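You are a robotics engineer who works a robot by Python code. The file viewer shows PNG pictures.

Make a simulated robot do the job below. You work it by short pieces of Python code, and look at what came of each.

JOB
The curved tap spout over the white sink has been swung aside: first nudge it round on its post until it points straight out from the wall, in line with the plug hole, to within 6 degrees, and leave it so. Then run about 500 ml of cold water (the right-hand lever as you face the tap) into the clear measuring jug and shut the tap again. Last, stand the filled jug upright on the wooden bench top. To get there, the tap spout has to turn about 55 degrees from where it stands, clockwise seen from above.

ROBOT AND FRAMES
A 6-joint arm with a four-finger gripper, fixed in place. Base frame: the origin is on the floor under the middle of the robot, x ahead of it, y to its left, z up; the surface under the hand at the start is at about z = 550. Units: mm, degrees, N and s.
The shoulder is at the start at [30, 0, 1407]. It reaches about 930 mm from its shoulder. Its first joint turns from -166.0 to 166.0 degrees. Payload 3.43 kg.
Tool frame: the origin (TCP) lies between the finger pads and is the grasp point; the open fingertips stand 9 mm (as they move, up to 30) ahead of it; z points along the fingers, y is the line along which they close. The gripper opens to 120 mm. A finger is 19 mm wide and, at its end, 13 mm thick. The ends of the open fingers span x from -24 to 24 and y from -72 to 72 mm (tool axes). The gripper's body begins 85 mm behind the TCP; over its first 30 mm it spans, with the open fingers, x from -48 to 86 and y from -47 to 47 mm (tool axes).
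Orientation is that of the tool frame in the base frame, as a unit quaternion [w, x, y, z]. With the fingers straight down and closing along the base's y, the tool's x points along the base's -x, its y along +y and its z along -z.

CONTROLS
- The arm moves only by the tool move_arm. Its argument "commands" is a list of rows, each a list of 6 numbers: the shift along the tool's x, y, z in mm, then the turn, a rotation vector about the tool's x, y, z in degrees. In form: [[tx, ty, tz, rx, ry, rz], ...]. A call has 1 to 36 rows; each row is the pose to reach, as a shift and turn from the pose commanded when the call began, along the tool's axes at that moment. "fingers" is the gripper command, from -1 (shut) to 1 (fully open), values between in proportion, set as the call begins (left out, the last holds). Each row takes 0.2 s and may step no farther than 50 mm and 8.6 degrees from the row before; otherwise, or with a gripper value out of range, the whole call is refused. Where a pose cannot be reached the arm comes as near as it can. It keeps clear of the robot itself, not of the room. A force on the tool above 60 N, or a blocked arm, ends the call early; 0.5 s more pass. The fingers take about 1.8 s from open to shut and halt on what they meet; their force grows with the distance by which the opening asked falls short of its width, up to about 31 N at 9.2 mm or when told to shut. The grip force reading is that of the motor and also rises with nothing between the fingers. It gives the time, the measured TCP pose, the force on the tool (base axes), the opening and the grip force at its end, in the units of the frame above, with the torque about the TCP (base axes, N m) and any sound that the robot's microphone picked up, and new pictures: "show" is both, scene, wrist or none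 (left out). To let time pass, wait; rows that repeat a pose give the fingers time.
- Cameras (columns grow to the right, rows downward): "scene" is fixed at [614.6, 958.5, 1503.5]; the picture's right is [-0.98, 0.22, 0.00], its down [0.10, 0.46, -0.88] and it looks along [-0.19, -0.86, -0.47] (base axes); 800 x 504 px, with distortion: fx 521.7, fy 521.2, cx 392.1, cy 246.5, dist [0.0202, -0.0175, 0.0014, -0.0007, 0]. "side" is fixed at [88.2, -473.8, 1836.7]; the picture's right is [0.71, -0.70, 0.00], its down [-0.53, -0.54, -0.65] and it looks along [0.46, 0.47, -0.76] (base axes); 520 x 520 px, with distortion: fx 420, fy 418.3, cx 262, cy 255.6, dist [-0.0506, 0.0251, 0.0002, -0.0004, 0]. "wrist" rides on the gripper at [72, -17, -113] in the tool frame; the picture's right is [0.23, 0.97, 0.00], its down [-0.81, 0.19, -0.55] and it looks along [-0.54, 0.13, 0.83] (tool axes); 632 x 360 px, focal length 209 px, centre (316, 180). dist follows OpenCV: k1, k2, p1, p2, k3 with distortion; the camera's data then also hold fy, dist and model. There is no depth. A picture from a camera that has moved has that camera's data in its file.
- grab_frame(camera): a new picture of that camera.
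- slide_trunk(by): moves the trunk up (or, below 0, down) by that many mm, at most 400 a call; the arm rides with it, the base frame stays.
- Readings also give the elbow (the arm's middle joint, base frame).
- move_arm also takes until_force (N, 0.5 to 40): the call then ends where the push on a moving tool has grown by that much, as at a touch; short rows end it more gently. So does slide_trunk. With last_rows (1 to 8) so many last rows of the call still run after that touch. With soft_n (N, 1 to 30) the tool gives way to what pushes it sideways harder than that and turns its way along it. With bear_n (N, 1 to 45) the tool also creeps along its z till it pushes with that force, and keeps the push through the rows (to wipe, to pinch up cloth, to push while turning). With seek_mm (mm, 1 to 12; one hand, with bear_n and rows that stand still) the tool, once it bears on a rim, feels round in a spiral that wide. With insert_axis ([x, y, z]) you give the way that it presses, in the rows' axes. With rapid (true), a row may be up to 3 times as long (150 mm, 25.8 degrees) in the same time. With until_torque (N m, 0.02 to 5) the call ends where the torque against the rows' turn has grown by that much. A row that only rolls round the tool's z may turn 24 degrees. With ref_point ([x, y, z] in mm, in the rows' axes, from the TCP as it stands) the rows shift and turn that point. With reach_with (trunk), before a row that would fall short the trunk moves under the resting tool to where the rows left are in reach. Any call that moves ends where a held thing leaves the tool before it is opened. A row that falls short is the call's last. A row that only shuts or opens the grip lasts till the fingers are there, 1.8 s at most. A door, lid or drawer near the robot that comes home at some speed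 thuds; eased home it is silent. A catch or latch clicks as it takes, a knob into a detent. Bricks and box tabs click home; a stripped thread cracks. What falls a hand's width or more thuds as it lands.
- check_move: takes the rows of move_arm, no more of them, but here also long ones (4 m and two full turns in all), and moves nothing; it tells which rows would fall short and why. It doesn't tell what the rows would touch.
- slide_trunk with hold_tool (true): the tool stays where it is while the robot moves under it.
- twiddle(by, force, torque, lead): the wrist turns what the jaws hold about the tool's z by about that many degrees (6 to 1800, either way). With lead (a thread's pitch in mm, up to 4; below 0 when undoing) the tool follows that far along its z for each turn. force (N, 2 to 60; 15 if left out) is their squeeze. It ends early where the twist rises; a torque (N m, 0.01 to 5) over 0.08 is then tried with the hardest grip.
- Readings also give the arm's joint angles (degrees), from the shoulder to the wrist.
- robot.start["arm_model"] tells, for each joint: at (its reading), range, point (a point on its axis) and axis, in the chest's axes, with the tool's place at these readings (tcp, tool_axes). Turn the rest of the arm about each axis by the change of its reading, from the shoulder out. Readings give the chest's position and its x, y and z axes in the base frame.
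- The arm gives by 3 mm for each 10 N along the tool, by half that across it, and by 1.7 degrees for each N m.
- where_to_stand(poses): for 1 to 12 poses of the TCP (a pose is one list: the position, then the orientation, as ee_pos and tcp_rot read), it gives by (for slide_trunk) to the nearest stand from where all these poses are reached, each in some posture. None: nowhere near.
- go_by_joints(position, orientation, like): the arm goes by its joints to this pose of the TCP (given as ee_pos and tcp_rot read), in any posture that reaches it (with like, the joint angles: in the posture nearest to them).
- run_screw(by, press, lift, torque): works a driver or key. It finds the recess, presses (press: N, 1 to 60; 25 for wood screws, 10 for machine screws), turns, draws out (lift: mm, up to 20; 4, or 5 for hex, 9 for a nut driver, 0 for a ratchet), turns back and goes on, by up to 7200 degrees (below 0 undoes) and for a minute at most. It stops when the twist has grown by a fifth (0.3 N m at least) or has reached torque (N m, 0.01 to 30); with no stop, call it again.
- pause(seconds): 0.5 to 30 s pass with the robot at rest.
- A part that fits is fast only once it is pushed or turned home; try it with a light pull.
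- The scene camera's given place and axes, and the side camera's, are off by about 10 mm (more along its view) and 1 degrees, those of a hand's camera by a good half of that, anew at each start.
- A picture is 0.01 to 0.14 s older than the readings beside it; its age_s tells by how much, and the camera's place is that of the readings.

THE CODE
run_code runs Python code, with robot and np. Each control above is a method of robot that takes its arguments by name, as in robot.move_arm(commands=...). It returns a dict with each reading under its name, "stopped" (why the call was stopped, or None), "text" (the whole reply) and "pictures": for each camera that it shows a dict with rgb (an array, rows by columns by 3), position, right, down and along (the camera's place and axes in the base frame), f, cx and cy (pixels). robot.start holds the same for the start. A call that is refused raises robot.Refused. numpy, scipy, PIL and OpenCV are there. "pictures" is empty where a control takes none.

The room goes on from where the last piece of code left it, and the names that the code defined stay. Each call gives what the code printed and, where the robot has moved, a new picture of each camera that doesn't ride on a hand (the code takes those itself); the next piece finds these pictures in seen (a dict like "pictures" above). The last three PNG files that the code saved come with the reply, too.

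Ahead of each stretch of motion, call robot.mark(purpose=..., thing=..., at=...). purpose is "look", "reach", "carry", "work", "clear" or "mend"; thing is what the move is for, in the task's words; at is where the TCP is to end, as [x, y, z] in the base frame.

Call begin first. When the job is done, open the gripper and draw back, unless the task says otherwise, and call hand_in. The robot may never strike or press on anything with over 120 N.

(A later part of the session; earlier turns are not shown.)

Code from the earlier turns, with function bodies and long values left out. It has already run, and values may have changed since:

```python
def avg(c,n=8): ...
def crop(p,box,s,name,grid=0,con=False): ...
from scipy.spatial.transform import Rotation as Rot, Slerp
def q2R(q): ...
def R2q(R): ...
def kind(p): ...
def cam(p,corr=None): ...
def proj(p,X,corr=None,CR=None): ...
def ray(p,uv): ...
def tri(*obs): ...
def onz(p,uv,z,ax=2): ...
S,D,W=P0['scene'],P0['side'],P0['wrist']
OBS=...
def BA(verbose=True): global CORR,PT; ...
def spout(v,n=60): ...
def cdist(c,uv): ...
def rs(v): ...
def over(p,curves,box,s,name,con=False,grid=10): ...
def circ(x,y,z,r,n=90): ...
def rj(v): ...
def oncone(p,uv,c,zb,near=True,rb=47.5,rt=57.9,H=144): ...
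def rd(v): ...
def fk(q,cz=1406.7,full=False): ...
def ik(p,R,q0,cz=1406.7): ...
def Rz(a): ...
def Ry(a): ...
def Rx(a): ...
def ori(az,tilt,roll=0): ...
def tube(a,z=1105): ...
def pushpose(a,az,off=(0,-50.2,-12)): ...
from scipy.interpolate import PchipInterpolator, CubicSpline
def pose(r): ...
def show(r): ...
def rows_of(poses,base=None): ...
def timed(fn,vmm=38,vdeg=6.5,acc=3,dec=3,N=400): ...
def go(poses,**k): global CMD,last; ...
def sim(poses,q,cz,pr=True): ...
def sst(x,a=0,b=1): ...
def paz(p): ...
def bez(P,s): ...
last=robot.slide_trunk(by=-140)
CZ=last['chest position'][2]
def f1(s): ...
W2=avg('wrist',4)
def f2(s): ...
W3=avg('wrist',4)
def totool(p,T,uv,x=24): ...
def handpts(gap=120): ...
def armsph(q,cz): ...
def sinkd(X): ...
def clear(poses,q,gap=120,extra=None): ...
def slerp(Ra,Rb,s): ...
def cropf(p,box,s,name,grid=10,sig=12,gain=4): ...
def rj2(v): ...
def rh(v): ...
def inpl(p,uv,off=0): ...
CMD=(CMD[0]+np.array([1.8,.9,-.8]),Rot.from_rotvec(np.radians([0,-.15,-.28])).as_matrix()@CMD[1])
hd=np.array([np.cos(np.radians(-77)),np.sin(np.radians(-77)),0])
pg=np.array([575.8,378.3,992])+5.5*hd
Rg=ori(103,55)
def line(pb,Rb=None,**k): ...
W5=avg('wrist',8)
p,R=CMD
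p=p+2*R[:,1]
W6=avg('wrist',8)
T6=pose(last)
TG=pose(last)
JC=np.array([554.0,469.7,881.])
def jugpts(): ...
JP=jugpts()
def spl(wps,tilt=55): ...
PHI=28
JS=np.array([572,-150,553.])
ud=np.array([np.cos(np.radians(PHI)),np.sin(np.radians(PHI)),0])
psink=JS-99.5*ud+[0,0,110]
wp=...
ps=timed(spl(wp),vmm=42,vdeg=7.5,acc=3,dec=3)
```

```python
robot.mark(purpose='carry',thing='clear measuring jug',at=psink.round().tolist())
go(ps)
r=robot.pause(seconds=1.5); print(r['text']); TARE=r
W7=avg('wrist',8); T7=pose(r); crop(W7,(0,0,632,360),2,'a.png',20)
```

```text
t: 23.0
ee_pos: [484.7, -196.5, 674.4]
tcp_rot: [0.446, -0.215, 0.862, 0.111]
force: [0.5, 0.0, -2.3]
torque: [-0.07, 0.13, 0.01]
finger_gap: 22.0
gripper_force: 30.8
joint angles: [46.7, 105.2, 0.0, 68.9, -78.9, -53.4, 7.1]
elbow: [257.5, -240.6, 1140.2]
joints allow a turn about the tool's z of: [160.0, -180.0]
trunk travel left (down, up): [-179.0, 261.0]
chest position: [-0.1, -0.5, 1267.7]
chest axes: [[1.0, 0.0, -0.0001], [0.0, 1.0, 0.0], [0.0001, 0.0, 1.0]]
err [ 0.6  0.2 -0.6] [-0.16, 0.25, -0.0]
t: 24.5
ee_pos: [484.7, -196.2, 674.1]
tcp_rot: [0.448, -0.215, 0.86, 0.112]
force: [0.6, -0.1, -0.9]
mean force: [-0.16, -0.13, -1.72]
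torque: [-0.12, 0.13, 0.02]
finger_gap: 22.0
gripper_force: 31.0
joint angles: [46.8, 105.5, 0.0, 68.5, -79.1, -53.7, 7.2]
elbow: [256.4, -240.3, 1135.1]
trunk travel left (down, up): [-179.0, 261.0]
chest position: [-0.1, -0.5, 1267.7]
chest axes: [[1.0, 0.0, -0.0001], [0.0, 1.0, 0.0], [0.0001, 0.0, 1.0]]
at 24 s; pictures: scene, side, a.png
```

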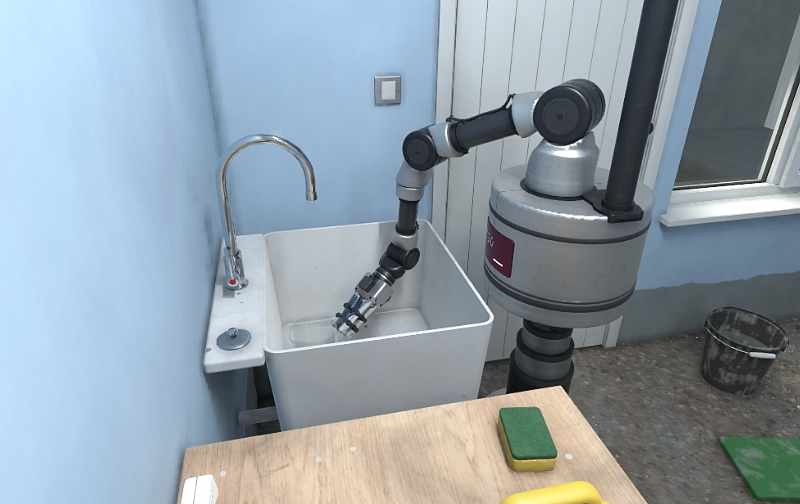

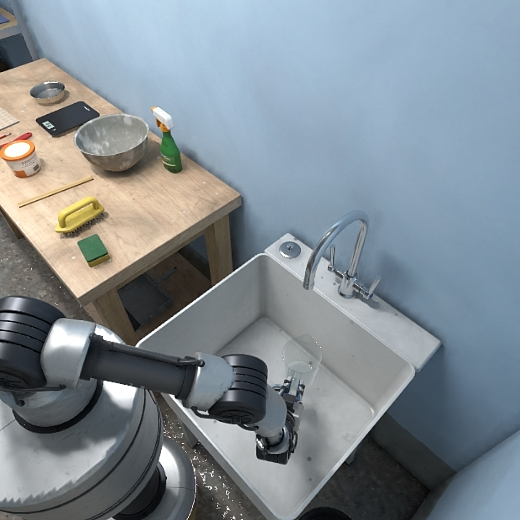

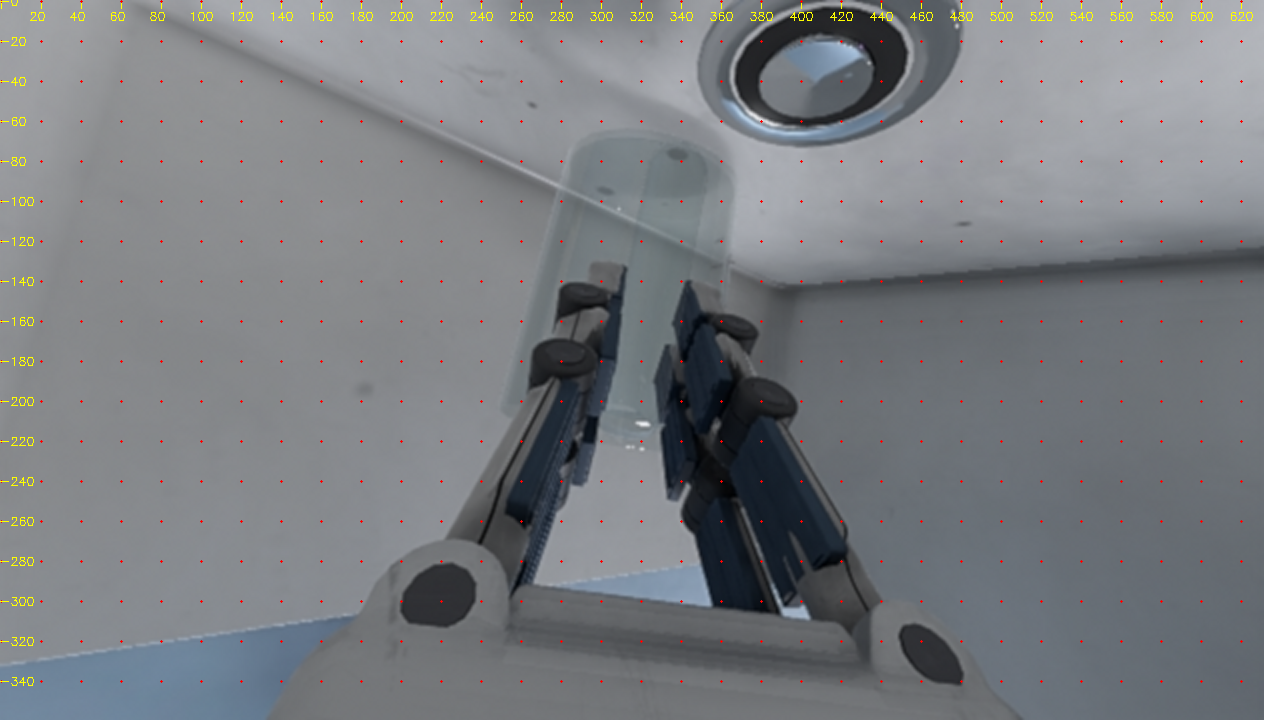

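```python
for n,uv in dict(f1=(338.3,76),f2=(302,94.7),f3=(481.3,111.3)).items():
    print(n,tri(*OBS[n],(W7,uv)),proj(W7,PT[n]))
print('drain edge',[onz(W7,u,552) for u in [(348,33),(355,55),(375,69),(400,72)]])
def jugc(T,pitch=0):
    cs=[circ(JC[0],JC[1],885,47.2),circ(JC[0],JC[1],1025.3,58.5)]
    return [((c-TG[0])@TG[1])@Ry(pitch).T@T[1].T+T[0] for c in cs]
over(W7,jugc(T7),(240,50,390,240),6,'a.png',True); over(W6,jugc(T6),(240,50,390,240),6,'b.png',True)
over(avg('side',2),jugc(T7),(265,320,345,410),11,'c.png',True)
```

```text
f1 (array([ 559. , -144.9,  548.1]), [0.48, 0.33, 0.47, 0.24]) [[337.6  80.2]]
f2 (array([ 638.6, -144.5,  548.6]), [0.5, 0.3, 0.42, 0.17]) [[301.8  98.1]]
f3 (array([470.7,   9.8, 549. ]), [0.43, 0.36, 0.52, 0.35]) [[479.7 114. ]]
drain edge [array([ 500.8, -185.1,  552. ]), array([ 514.7, -162.6,  552. ]), array([ 513.8, -135.4,  552. ]), array([ 498. , -117.6,  552. ])]
at 24 s; pictures: a.png, b.png, c.png
```

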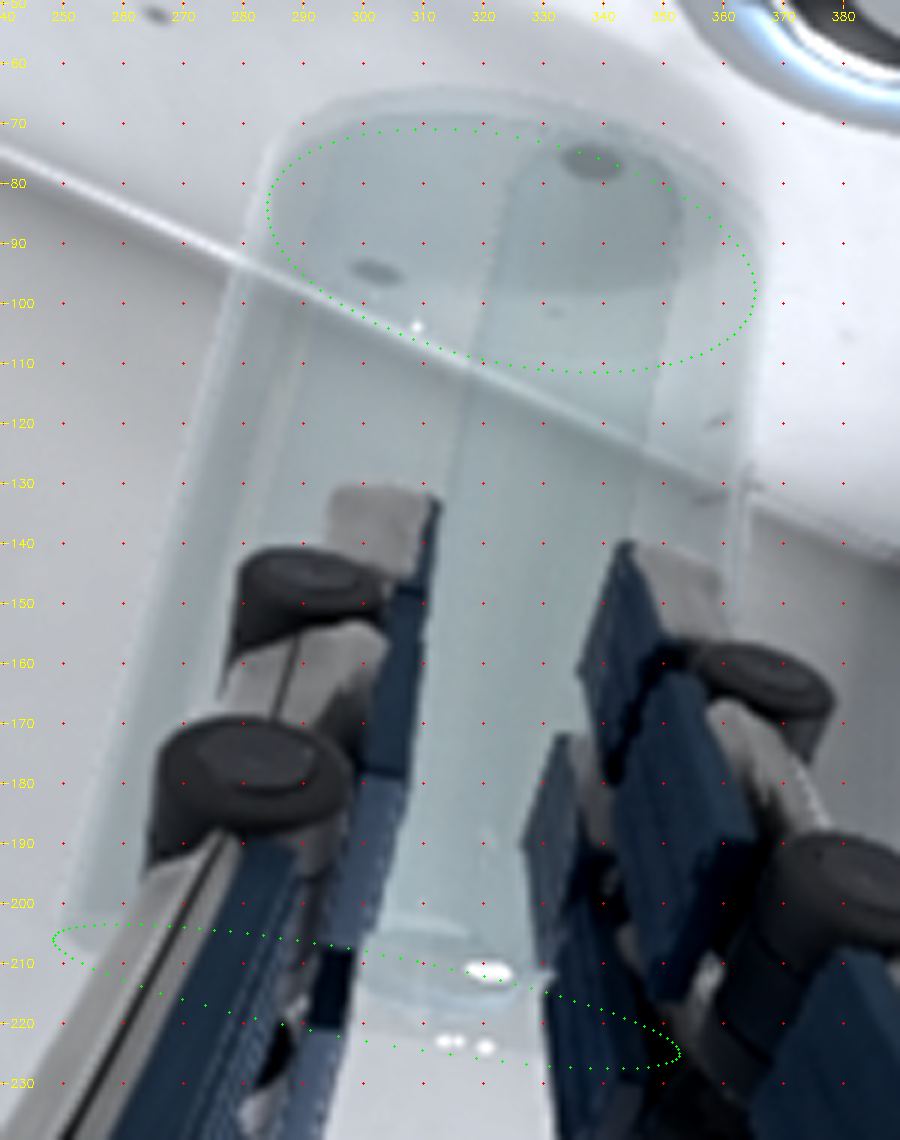

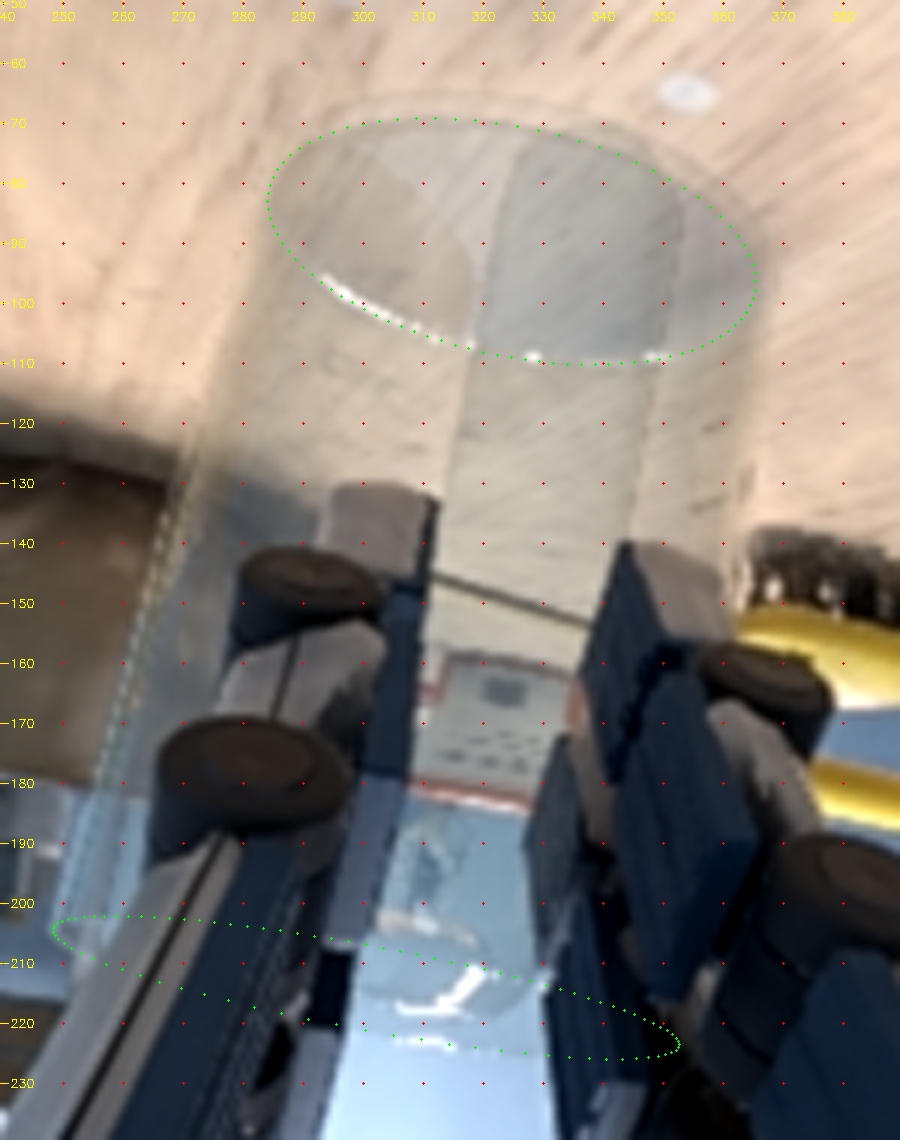

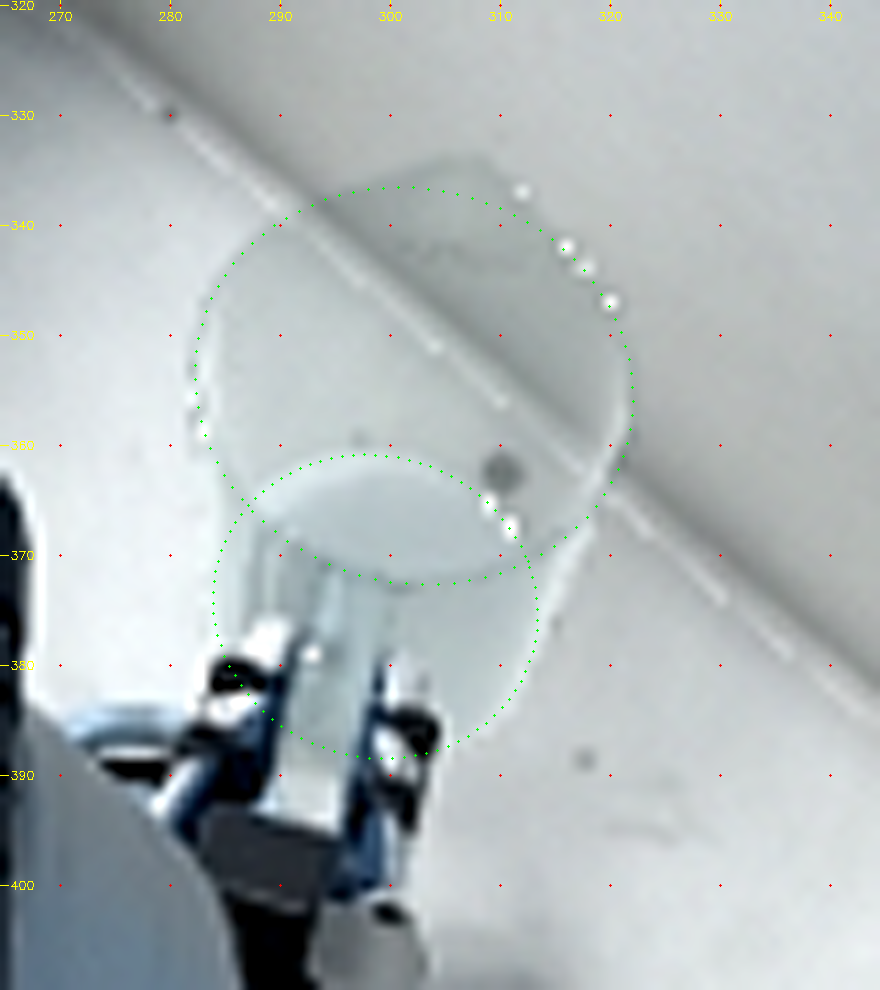

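```python
p,R=CMD
ps=[(p-[0,0,d],R) for d in (4,8,11,13,15,16.5,18)]
go(ps,until_force=3)
W8=avg('wrist',4); T8=pose(last); over(W8,jugc(T8),(240,50,390,240),6,'a.png',True)
```

```text
t: 26.3
ee_pos: [485.5, -196.5, 661.9]
tcp_rot: [0.451, -0.216, 0.859, 0.112]
force: [0.0, -0.6, 0.9]
torque: [-0.02, 0.04, 0.04]
finger_gap: 22.0
gripper_force: 31.0
joint angles: [46.8, 108.3, 0.0, 64.6, -79.7, -53.9, 8.4]
elbow: [251.5, -235.2, 1121.8]
joints allow a turn about the tool's z of: [160.0, -180.0]
trunk travel left (down, up): [-179.0, 261.0]
chest position: [-0.3, -0.5, 1267.7]
chest axes: [[1.0, 0.0, 0.0001], [0.0, 1.0, 0.0], [-0.0001, 0.0, 1.0]]
stopped in row 6: the force on the tool changed by as much as was asked; the commanded pose now lies on the row's line, as far along as the tool got
err [1.4 0.2 4.9] [0.05, -0.39, 0.16]
at 26 s; pictures: scene, side, a.png
```

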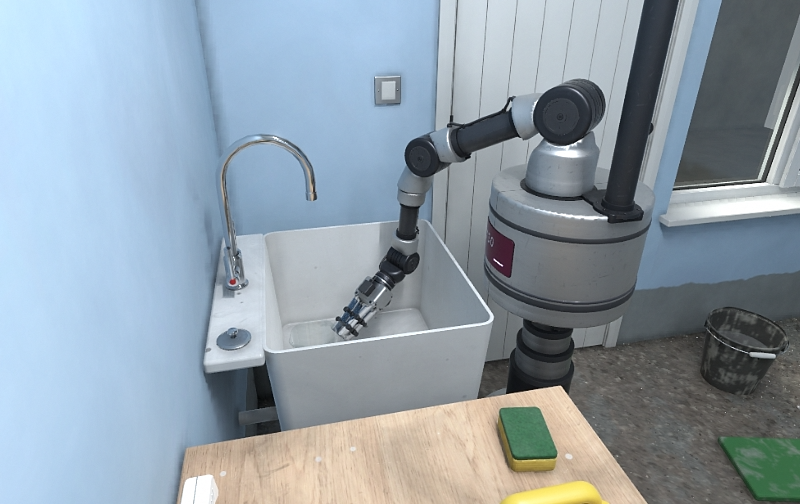

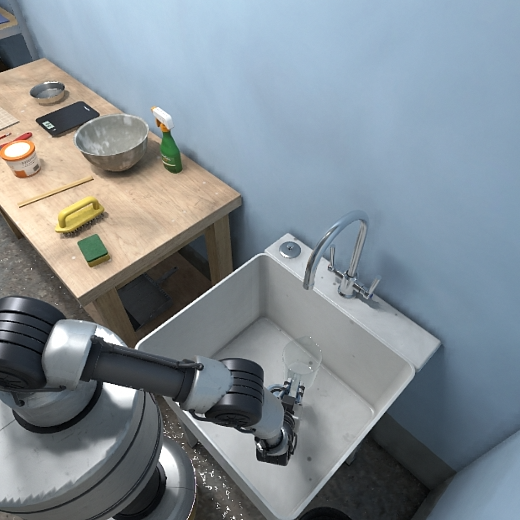

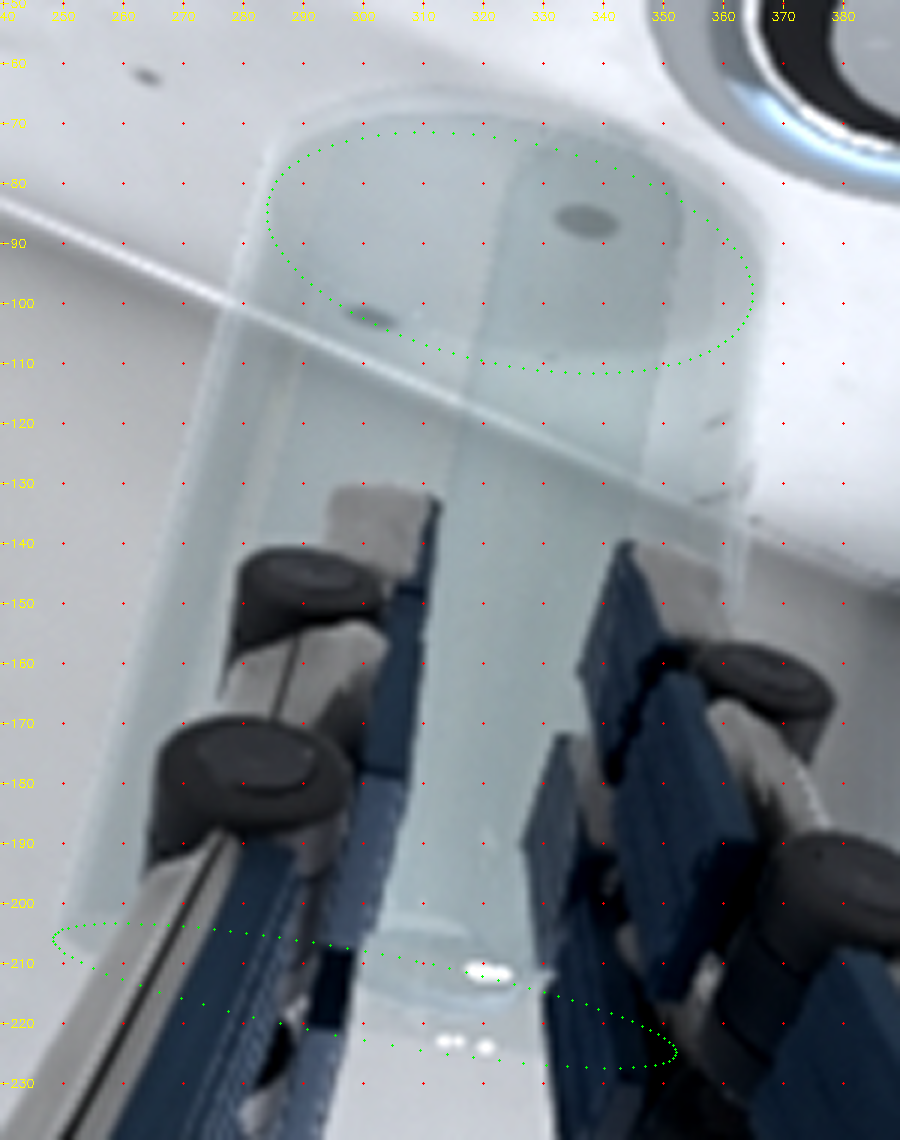

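```python
CMD=(np.array([p[0],p[1],661.7]),R); CS=CMD; TS=T8
JS=((JC-TG[0])@TG[1])@TS[1].T+TS[0]; print('jug in sink',JS)
HP=np.array([743.3,-218,911.]); LT=np.array([743.3,-225.5,994.6]); LR=np.array([743.3,-217.5,922.]); LD=(LT-LR)/np.linalg.norm(LT-LR)
print('root',tri((W2,(363.5,20)),(W3,(246.3,17))),tri((W2,(353,52)),(W3,(239.3,44))))
def levpose(al,az,th,gz=978,zc=9):
    R=Rx(np.degrees(np.arctan2(-LD[1],LD[2])))@ori(az,th)
    g=LR+LD*(gz-LR[2])/LD[2]; p=g-R[:,2]*zc
    Q=Ry(-al); return HP+Q@(p-HP),Q@R
Cs,_=cam(D); jw=np.r_[circ(JS[0],JS[1],556,49,24),circ(JS[0],JS[1],630,54,24)]
dirs=(jw-Cs)/np.linalg.norm(jw-Cs,axis=1)[:,None]
def occl(q):
    A=armsph(q,CZ); p,R=fk(q,CZ); A=np.r_[A,np.c_[p+handpts(12)@R.T,np.zeros(len(handpts(12)))]]
    v=A[:,:3]-Cs; return (np.linalg.norm(np.cross(v[:,None],dirs[None]),axis=2).min(1)-A[:,3]).min()
for az in (12,20,28,40):
    for th in (35,45,55):
        q=np.array([28,70,0,60,-110,-35,70.]); o=[]
        for al in (0,15,25,35,45):
            q,e=ik(*levpose(al,az,th),q,CZ); o.append((round(occl(q)),round(e)))
            if al==0: q0=q.copy()
        print(az,th,q0,o)
```

```text
jug in sink [ 574.1 -149.5  552.7]
root (array([ 743.4, -216.6,  922.7]), [0.44, 0.53]) (array([ 744.1, -220.6,  957.8]), [0.22, 0.26])
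12 35 [  26.    71.3    0.    54.8 -133.   -36.3  109.5] [(100, 0), (65, 0), (17, 0), (-27, 0), (-57, 0)]
12 45 [  27.7   69.7    0.    64.6 -104.8  -32.5   80.8] [(92, 0), (28, 0), (-15, 0), (-46, 0), (-53, 0)]
12 55 [ 29.2  70.7   0.   70.3 -79.7 -37.1  55.4] [(63, 0), (-3, 0), (-36, 0), (-49, 0), (-48, 0)]
20 35 [  27.3   74.7    0.    47.8 -133.9  -44.   104.3] [(84, 0), (67, 0), (25, 0), (-14, 0), (-38, 0)]
20 45 [  29.4   73.1    0.    57.2 -111.8  -40.5   81.8] [(77, 0), (37, 0), (1, 0), (-28, 0), (-39, 0)]
20 55 [ 31.1  74.2   0.   62.4 -91.7 -43.7  61.6] [(55, 0), (10, 0), (-20, 0), (-38, 0), (-41, 0)]
28 35 [  28.4   79.7    0.    37.3 -136.   -53.1  101.1] [(66, 0), (62, 0), (32, 0), (-1, 0), (-32, 0)]
28 45 [  30.7   77.9    0.    47.1 -118.1  -49.4   83.3] [(58, 0), (34, 0), (5, 0), (-24, 0), (-39, 0)]
28 55 [  32.7   79.     0.    51.7 -101.8  -51.4   67.4] [(43, 0), (7, 0), (-20, 0), (-39, 0), (-40, 0)]
40 35 [  29.5   91.6    0.    12.4 -139.2  -69.    99.6] [(38, 9), (50, 0), (30, 0), (3, 0), (-26, 0)]
40 45 [  32.    94.3    0.    12.4 -127.9  -68.7   92. ] [(24, 3), (23, 0), (2, 0), (-23, 0), (-38, 0)]
40 55 [  34.1   97.4    0.    12.5 -116.5  -69.3   84.2] [(-1, 1), (-7, 0), (-28, 0), (-34, 0), (-40, 0)]
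at 26 s; pictures: none, as the robot has not moved
```

```python
LT=np.array([743.3,-224.8,994.6]); LR=np.array([743.3,-216.6,922.7]); LD=(LT-LR)/np.linalg.norm(LT-LR)
def levpose(al,az=20,th=33,gz=974,tp=(-14,0,10)):
    R=Rx(np.degrees(np.arctan2(-LD[1],LD[2])))@ori(az,th)
    g=LR+LD*(gz-LR[2])/LD[2]; p=g-R@np.array(tp)
    Q=Ry(-al); return HP+Q@(p-HP),Q@R
q=np.array([28,70,0,60,-130,-35,100.])
for al in (0,15,25,30,35): q,e=ik(*levpose(al),q,CZ); print(al,levpose(al)[0],q,round(occl(q)))
pl,Rl=levpose(0); ppre=pl-55*Rl[:,2]
pa,Ra=CMD; pup=pa-8*ud+[0,0,75]
psA=[(pa,Ra)]+timed(lambda s:(pa+(pup-pa)*s,Ra),vmm=30,acc=2,dec=1)
fB=lambda s:(bez([pup,pup+[0,-25,190],ppre+[-130,-25,25],ppre],s),slerp(Ra,Rl,sst(s,.55,1)))
psB=timed(fB,vmm=42,vdeg=6,acc=2,dec=3)
clear(psA+psB,last['joint angles'],44)
print(robot.check_move(commands=rows_of(psA+psB))['text'])
```

```text
0 [ 727.1 -228.4  974.1] [  27.6   74.6    0.    49.2 -135.6  -43.9  104.7] 83
15 [ 711.4 -228.4  967.8] [ 30.5  70.3   0.   68.8 -97.1 -37.1  60. ] 62
25 [ 702.  -228.4  961.4] [ 32.3  71.8   0.   75.  -76.4 -43.4  35.3] 22
30 [ 697.8 -228.4  957.6] [ 33.1  73.5   0.   76.5 -69.6 -48.2  26.5] 2
35 [ 693.9 -228.4  953.4] [ 33.8  75.8   0.   77.  -64.6 -53.4  19.7] -16
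[ 484.1 -196.7  661.7] [ 46.8 107.9   0.   65.3 -79.5 -53.5   8.1] 0.0 spout h/a 318 237 room h/a 109 35
[ 483.5 -197.1  668.8] [ 46.9 106.5   0.   67.3 -79.2 -53.6   7.3] 0.0 spout h/a 312 236 room h/a 108 34
[ 482.1 -197.8  683.1] [ 47.1 103.8   0.   71.2 -78.6 -53.9   5.9] 0.0 spout h/a 301 235 room h/a 108 33
[ 480.1 -198.9  704.6] [ 47.4 100.    0.   76.5 -77.9 -54.2   4.2] 0.0 spout h/a 285 236 room h/a 106 31
[ 478.1 -199.9  726. ] [ 47.7  96.2   0.   81.3 -77.4 -54.4   2.9] 0.0 spout h/a 269 239 room h/a 105 29
[ 477.1 -200.5  736.7] [ 47.9  94.4   0.   83.6 -77.3 -54.5   2.4] 0.0 spout h/a 261 242 room h/a 105 30
[ 477.2 -202.2  749.5] [ 48.1  92.3   0.   85.8 -77.3 -54.6   2.2] 0.0 spout h/a 251 243 room h/a 103 34
[ 478.4 -205.9  775. ] [ 48.3  88.2   0.   89.8 -77.7 -54.5   2.4] 0.0 spout h/a 230 244 room h/a 99 46
[ 482.5 -212.   813. ] [ 48.4  82.2   0.   94.6 -78.6 -54.3   3.8] 0.0 spout h/a 198 220 room h/a 93 74
[ 489.8 -218.6  850.4] [ 48.3  76.5   0.   98.  -80.1 -53.9   6.5] 0.0 spout h/a 168 197 room h/a 87 107
[ 500.7 -225.7  886.9] [ 47.8  71.3   0.  100.  -82.  -53.3  10.5] 0.0 spout h/a 138 176 room h/a 85 138
[ 515.9 -233.   921.7] [ 47.   66.7   0.  100.4 -84.3 -52.7  15.7] 0.0 spout h/a 110 158 room h/a 97 157
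[ 536.  -239.9  954. ] [ 45.8  63.    0.   99.1 -87.  -52.   22. ] 0.0 spout h/a 87 144 room h/a 110 178
[ 561.6 -246.   982.3] [ 44.   60.4   0.   96.1 -90.  -50.8  29.5] 0.0 spout h/a 66 131 room h/a 123 200
[ 591.3 -250.  1003.5] [ 40.9  58.    0.   91.4 -96.5 -46.3  43.1] 0.0 spout h/a 57 115 room h/a 122 226
[ 616.7 -251.3 1014.5] [  37.8   57.4    0.    85.7 -105.8  -42.4   58.7] 0.0 spout h/a 64 102 room h/a 122 235
[ 643.8 -250.7 1020.7] [  34.7   58.6    0.    78.  -117.8  -40.8   76.6] 0.0 spout h/a 73 94 room h/a 105 199
[ 670.5 -248.3 1022. ] [  32.1   61.5    0.    69.2 -128.1  -41.9   91.4] 0.0 spout h/a 60 93 room h/a 80 166
[ 689.6 -245.5 1020.3] [  30.6   64.3    0.    62.7 -132.9  -43.4   98.6] 0.0 spout h/a 46 94 room h/a 61 144
[ 699.  -243.8 1018.8] [  30.    65.8    0.    59.6 -134.3  -44.2  101. ] 0.0 spout h/a 40 95 room h/a 52 135
every row is in reach
at 26 s; pictures: scene, side
```

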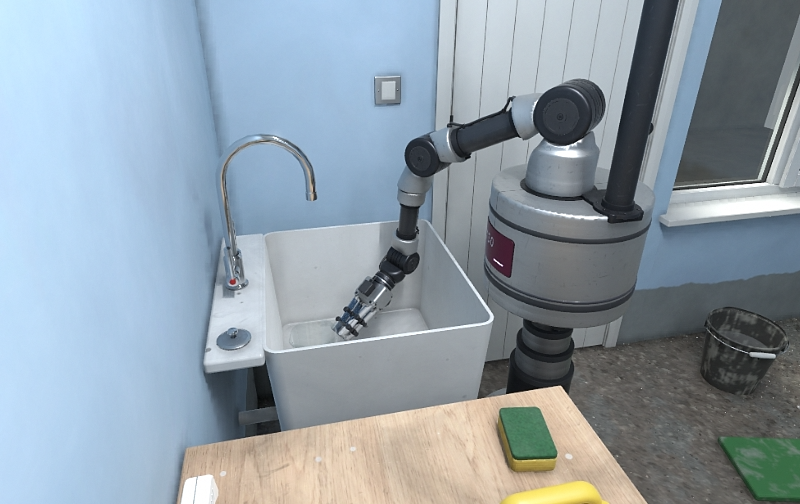

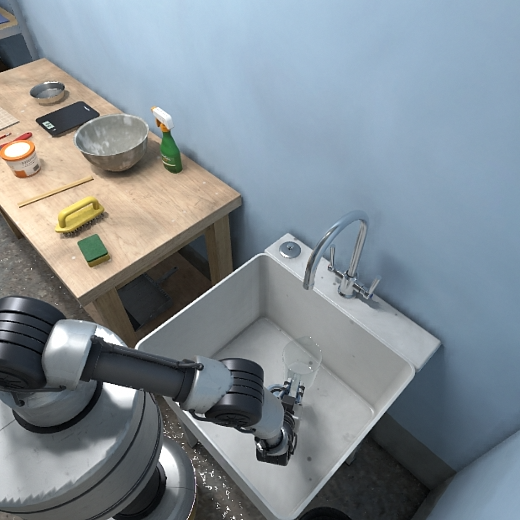

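```python
robot.mark(purpose='clear',thing='clear measuring jug',at=pup.round().tolist())
go([(pa,Ra)]+psA,fingers=-0.3)
W9=avg('wrist',4); T9=pose(last)
assert not last['stopped']
robot.mark(purpose='reach',thing='cold water lever',at=pl.round().tolist())
go(psB)
W10=avg('wrist',4); T10=pose(last)
lev=[LR+LD*t for t in np.linspace(0,72,20)]
over(W10,[lev],(0,0,632,360),2,'a.png',grid=20)
D10=avg('side',4); over(D10,jugc(TS),(265,320,345,410),11,'b.png',True)
```

```text
t: 28.5
ee_pos: [477.0, -199.8, 737.3]
tcp_rot: [0.448, -0.213, 0.861, 0.111]
force: [0.2, 0.3, 0.6]
torque: [0.02, -0.01, -0.02]
finger_gap: 42.2
gripper_force: 0.1
joint angles: [47.7, 94.2, 0.0, 83.8, -76.9, -54.5, 2.4]
elbow: [265.6, -257.7, 1205.1]
joints allow a turn about the tool's z of: [170.0, -170.0]
trunk travel left (down, up): [-179.0, 261.0]
chest position: [-0.3, -0.6, 1267.7]
chest axes: [[1.0, 0.0, 0.0001], [0.0, 1.0, 0.0], [-0.0001, 0.0, 1.0]]
err [-0.1  0.7  0.6] [0.01, 0.02, -0.2]
t: 31.8
ee_pos: [700.8, -243.5, 1018.2]
tcp_rot: [0.288, -0.151, 0.94, 0.105]
force: [-0.4, -0.7, 0.0]
torque: [0.03, 0.02, -0.04]
finger_gap: 42.2
gripper_force: 0.0
joint angles: [30.0, 66.2, 0.0, 58.7, -134.6, -44.7, 101.4]
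elbow: [322.6, -170.5, 1375.1]
joints allow a turn about the tool's z of: [70.0, -270.0]
trunk travel left (down, up): [-179.0, 261.0]
chest position: [-0.2, -0.4, 1267.7]
chest axes: [[1.0, 0.0, 0.0], [0.0, 1.0, 0.0], [0.0, 0.0, 1.0]]
err [ 1.8  0.3 -0.6] [0.2, 0.11, 0.15]
at 32 s; pictures: scene, side, a.png, b.png
```

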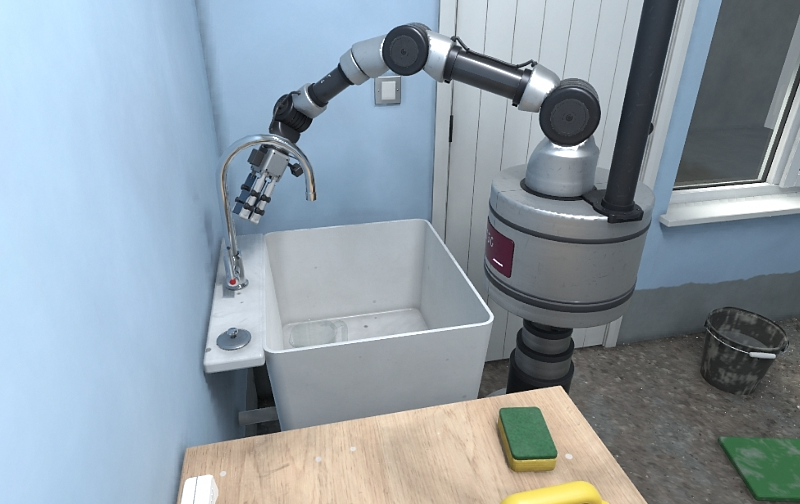

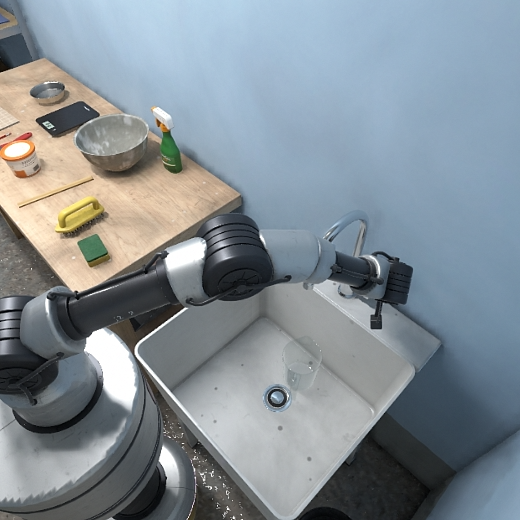

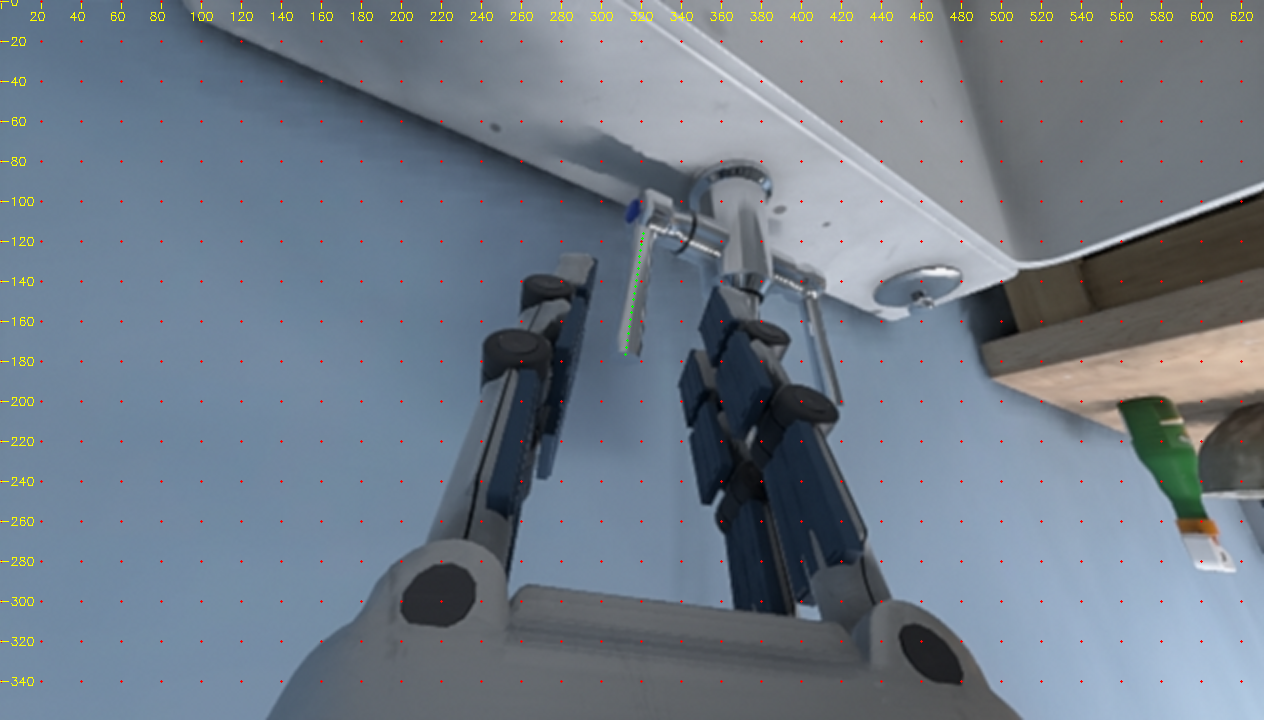

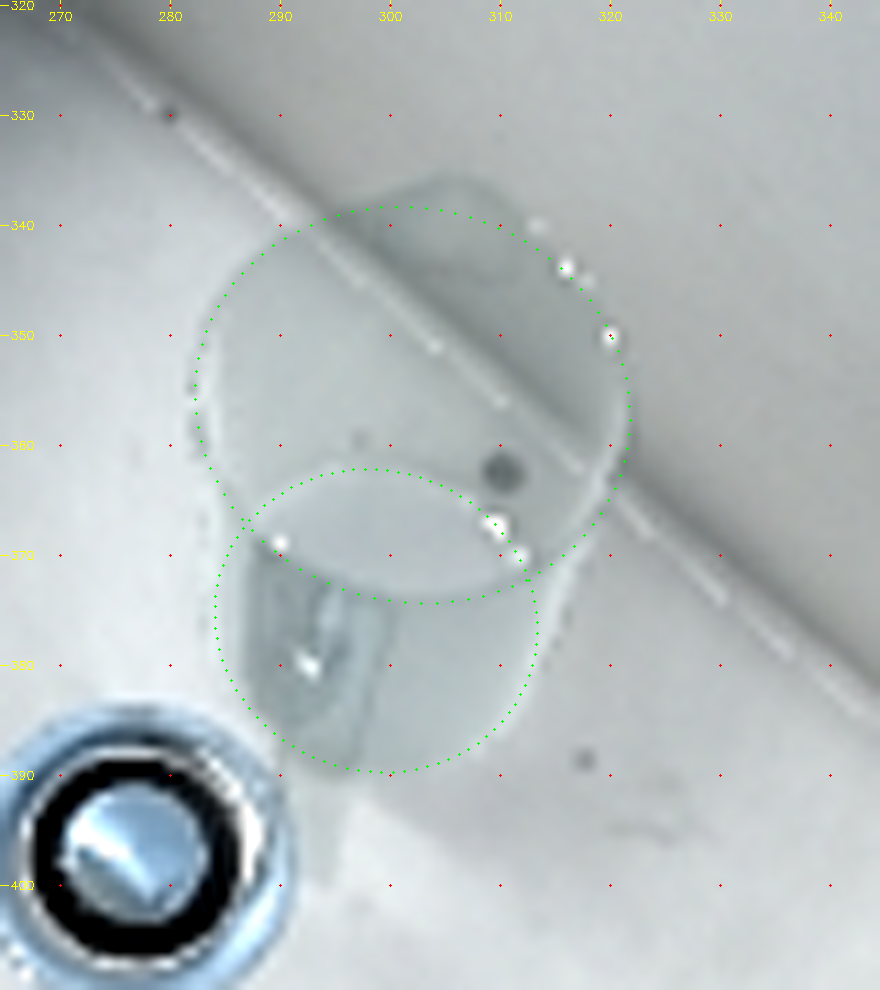

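```python
over(W10,[lev],(290,80,440,210),8,'a.png')
print(tri((W10,(314.3,176.5)),*OBS['cold']),tri((W10,(315.5,105)),*OBS['blue']))
print(onz(W10,(314.3,176.5),743.3,0),onz(W10,(321.3,119),743.3,0))
crop(W9,(0,0,632,360),2,'b.png',20)
```

```text
(array([ 741.8, -224.3,  994.6]), [0.87, 0.55, 0.8, 0.77]) (array([ 746. , -222. ,  909.2]), [0.54, 0.33, 0.38])
[ 743.3 -222.7  993.3] [ 743.3 -216.3  926.3]
at 32 s; pictures: a.png, b.png
```

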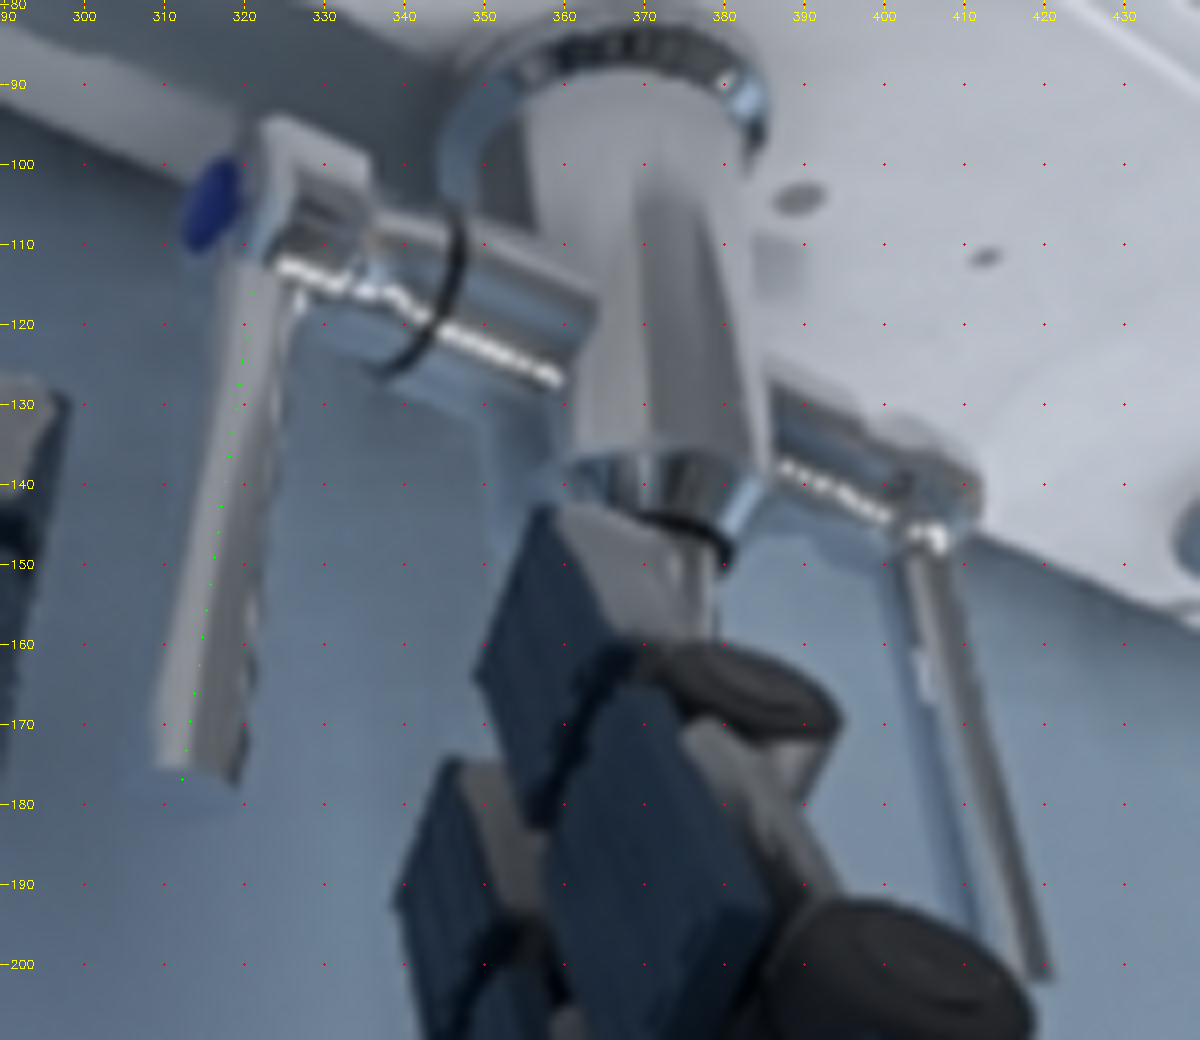

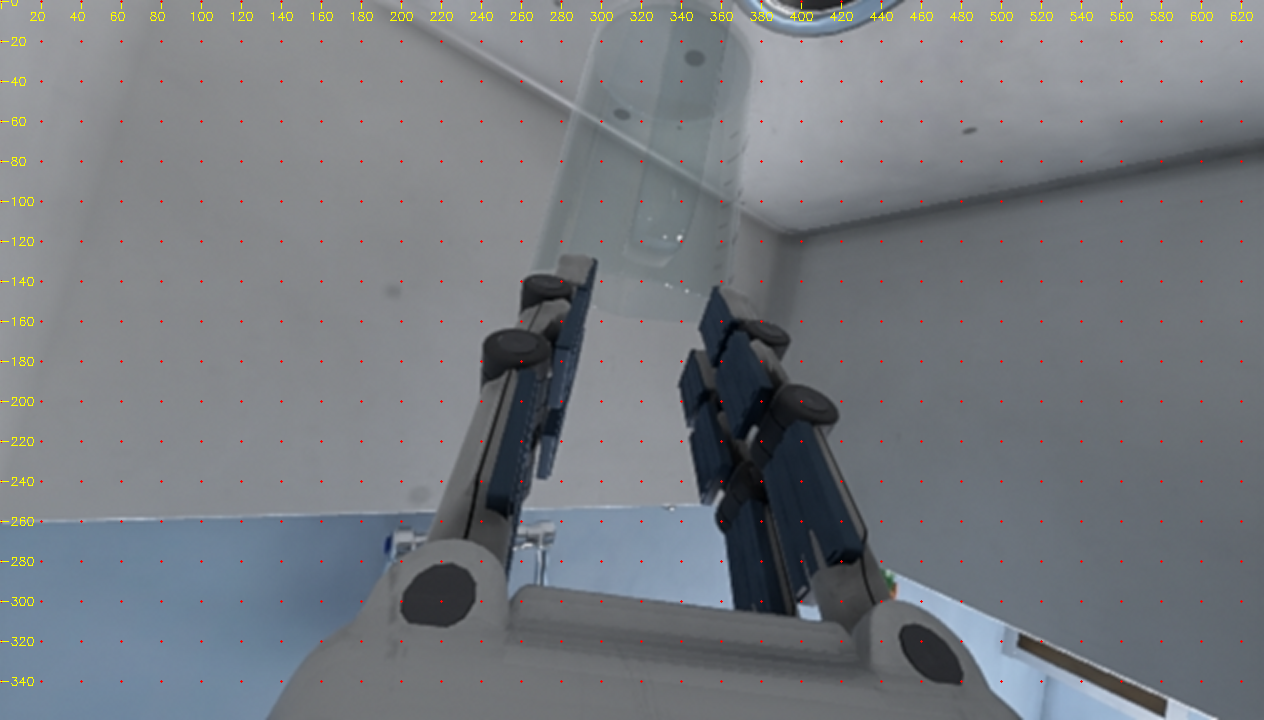

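```python
CMD=(CMD[0]+np.array([1.2,.2,-.3]),CMD[1])
go(line(pl,Rl,vmm=18,acc=1,dec=2),fingers=-0.55)
W11=avg('wrist',4); over(W11,[lev],(230,70,430,280),5,'a.png')
assert not last['stopped'] and np.linalg.norm(last['force'])<4
go([CMD]*3,fingers=-0.93)
W12=avg('wrist',4); T12=pose(last); over(W12,[lev],(230,70,430,280),5,'b.png')
```

```text
t: 33.2
ee_pos: [726.8, -229.1, 973.3]
tcp_rot: [0.288, -0.151, 0.94, 0.105]
force: [-0.2, 0.9, -0.5]
torque: [-0.02, 0.0, -0.02]
finger_gap: 27.3
gripper_force: 0.0
joint angles: [27.7, 75.1, 0.0, 48.1, -135.9, -44.6, 105.1]
elbow: [340.0, -163.8, 1323.6]
joints allow a turn about the tool's z of: [60.0, -270.0]
trunk travel left (down, up): [-179.0, 261.0]
chest position: [0.0, -0.6, 1267.7]
chest axes: [[1.0, 0.0, -0.0002], [0.0, 1.0, 0.0], [0.0002, 0.0, 1.0]]
err [-0.3 -0.7 -0.8] [0.2, 0.11, 0.15]
t: 34.3
ee_pos: [727.2, -229.2, 974.9]
tcp_rot: [0.288, -0.151, 0.94, 0.105]
force: [0.4, 0.3, 0.1]
mean force: [0.35, -0.1, 0.12]
torque: [0.0, 0.0, 0.03]
finger_gap: 13.1
gripper_force: 25.4
joint angles: [27.7, 75.0, 0.0, 48.1, -135.9, -44.7, 105.2]
elbow: [340.0, -163.8, 1323.6]
joints allow a turn about the tool's z of: [60.0, -270.0]
trunk travel left (down, up): [-179.0, 261.0]
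chest position: [-0.2, -0.5, 1267.7]
chest axes: [[1.0, 0.0, 0.0], [0.0, 1.0, 0.0], [0.0, 0.0, 1.0]]
err [ 0.1 -0.8  0.8] [0.2, 0.11, 0.15]
at 34 s; pictures: scene, side, a.png, b.png
```

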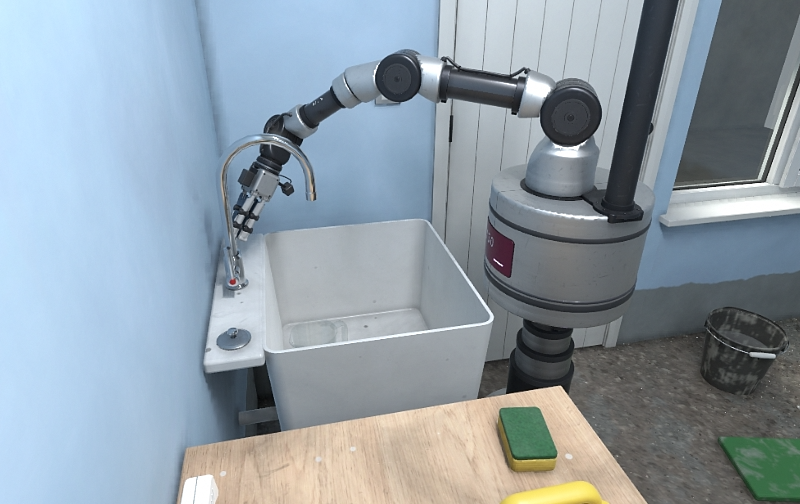

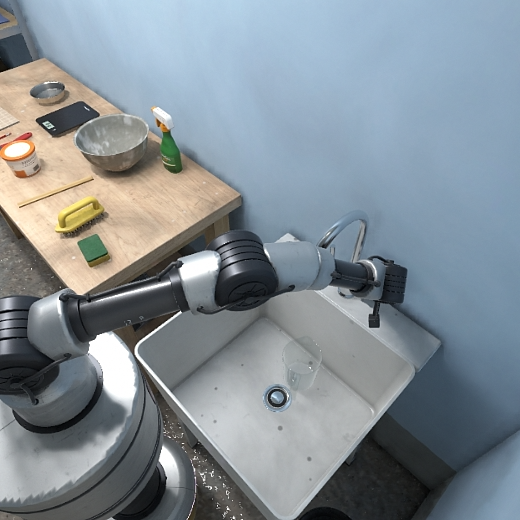

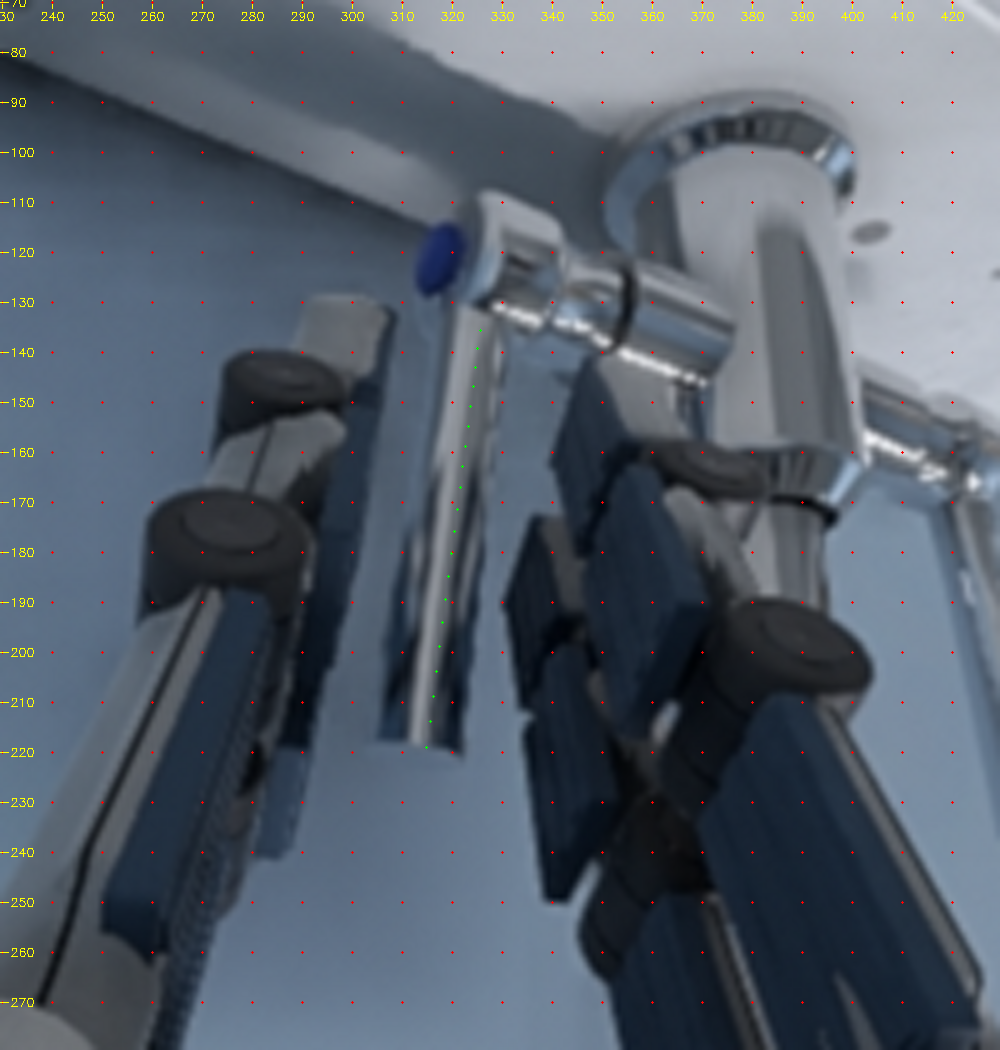

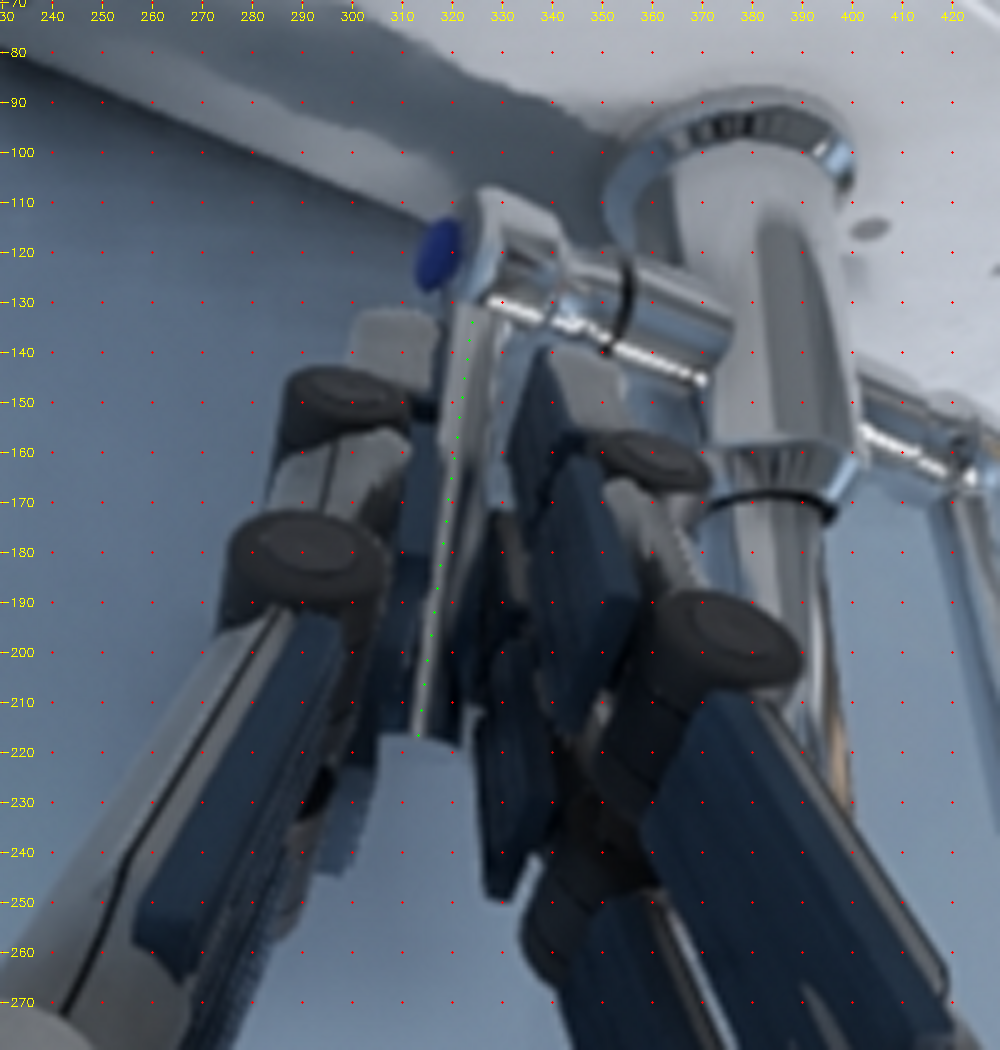

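```python
cropf(W9,(330,0,400,160),8,'a.png',gain=8,sig=4)
cropf(S,(370,380,410,480),12,'b.png',gain=5,sig=3)
cropf(W7,(270,55,385,165),10,'c.png',gain=8,sig=4)
```

```text
at 34 s; pictures: a.png, b.png, c.png
```

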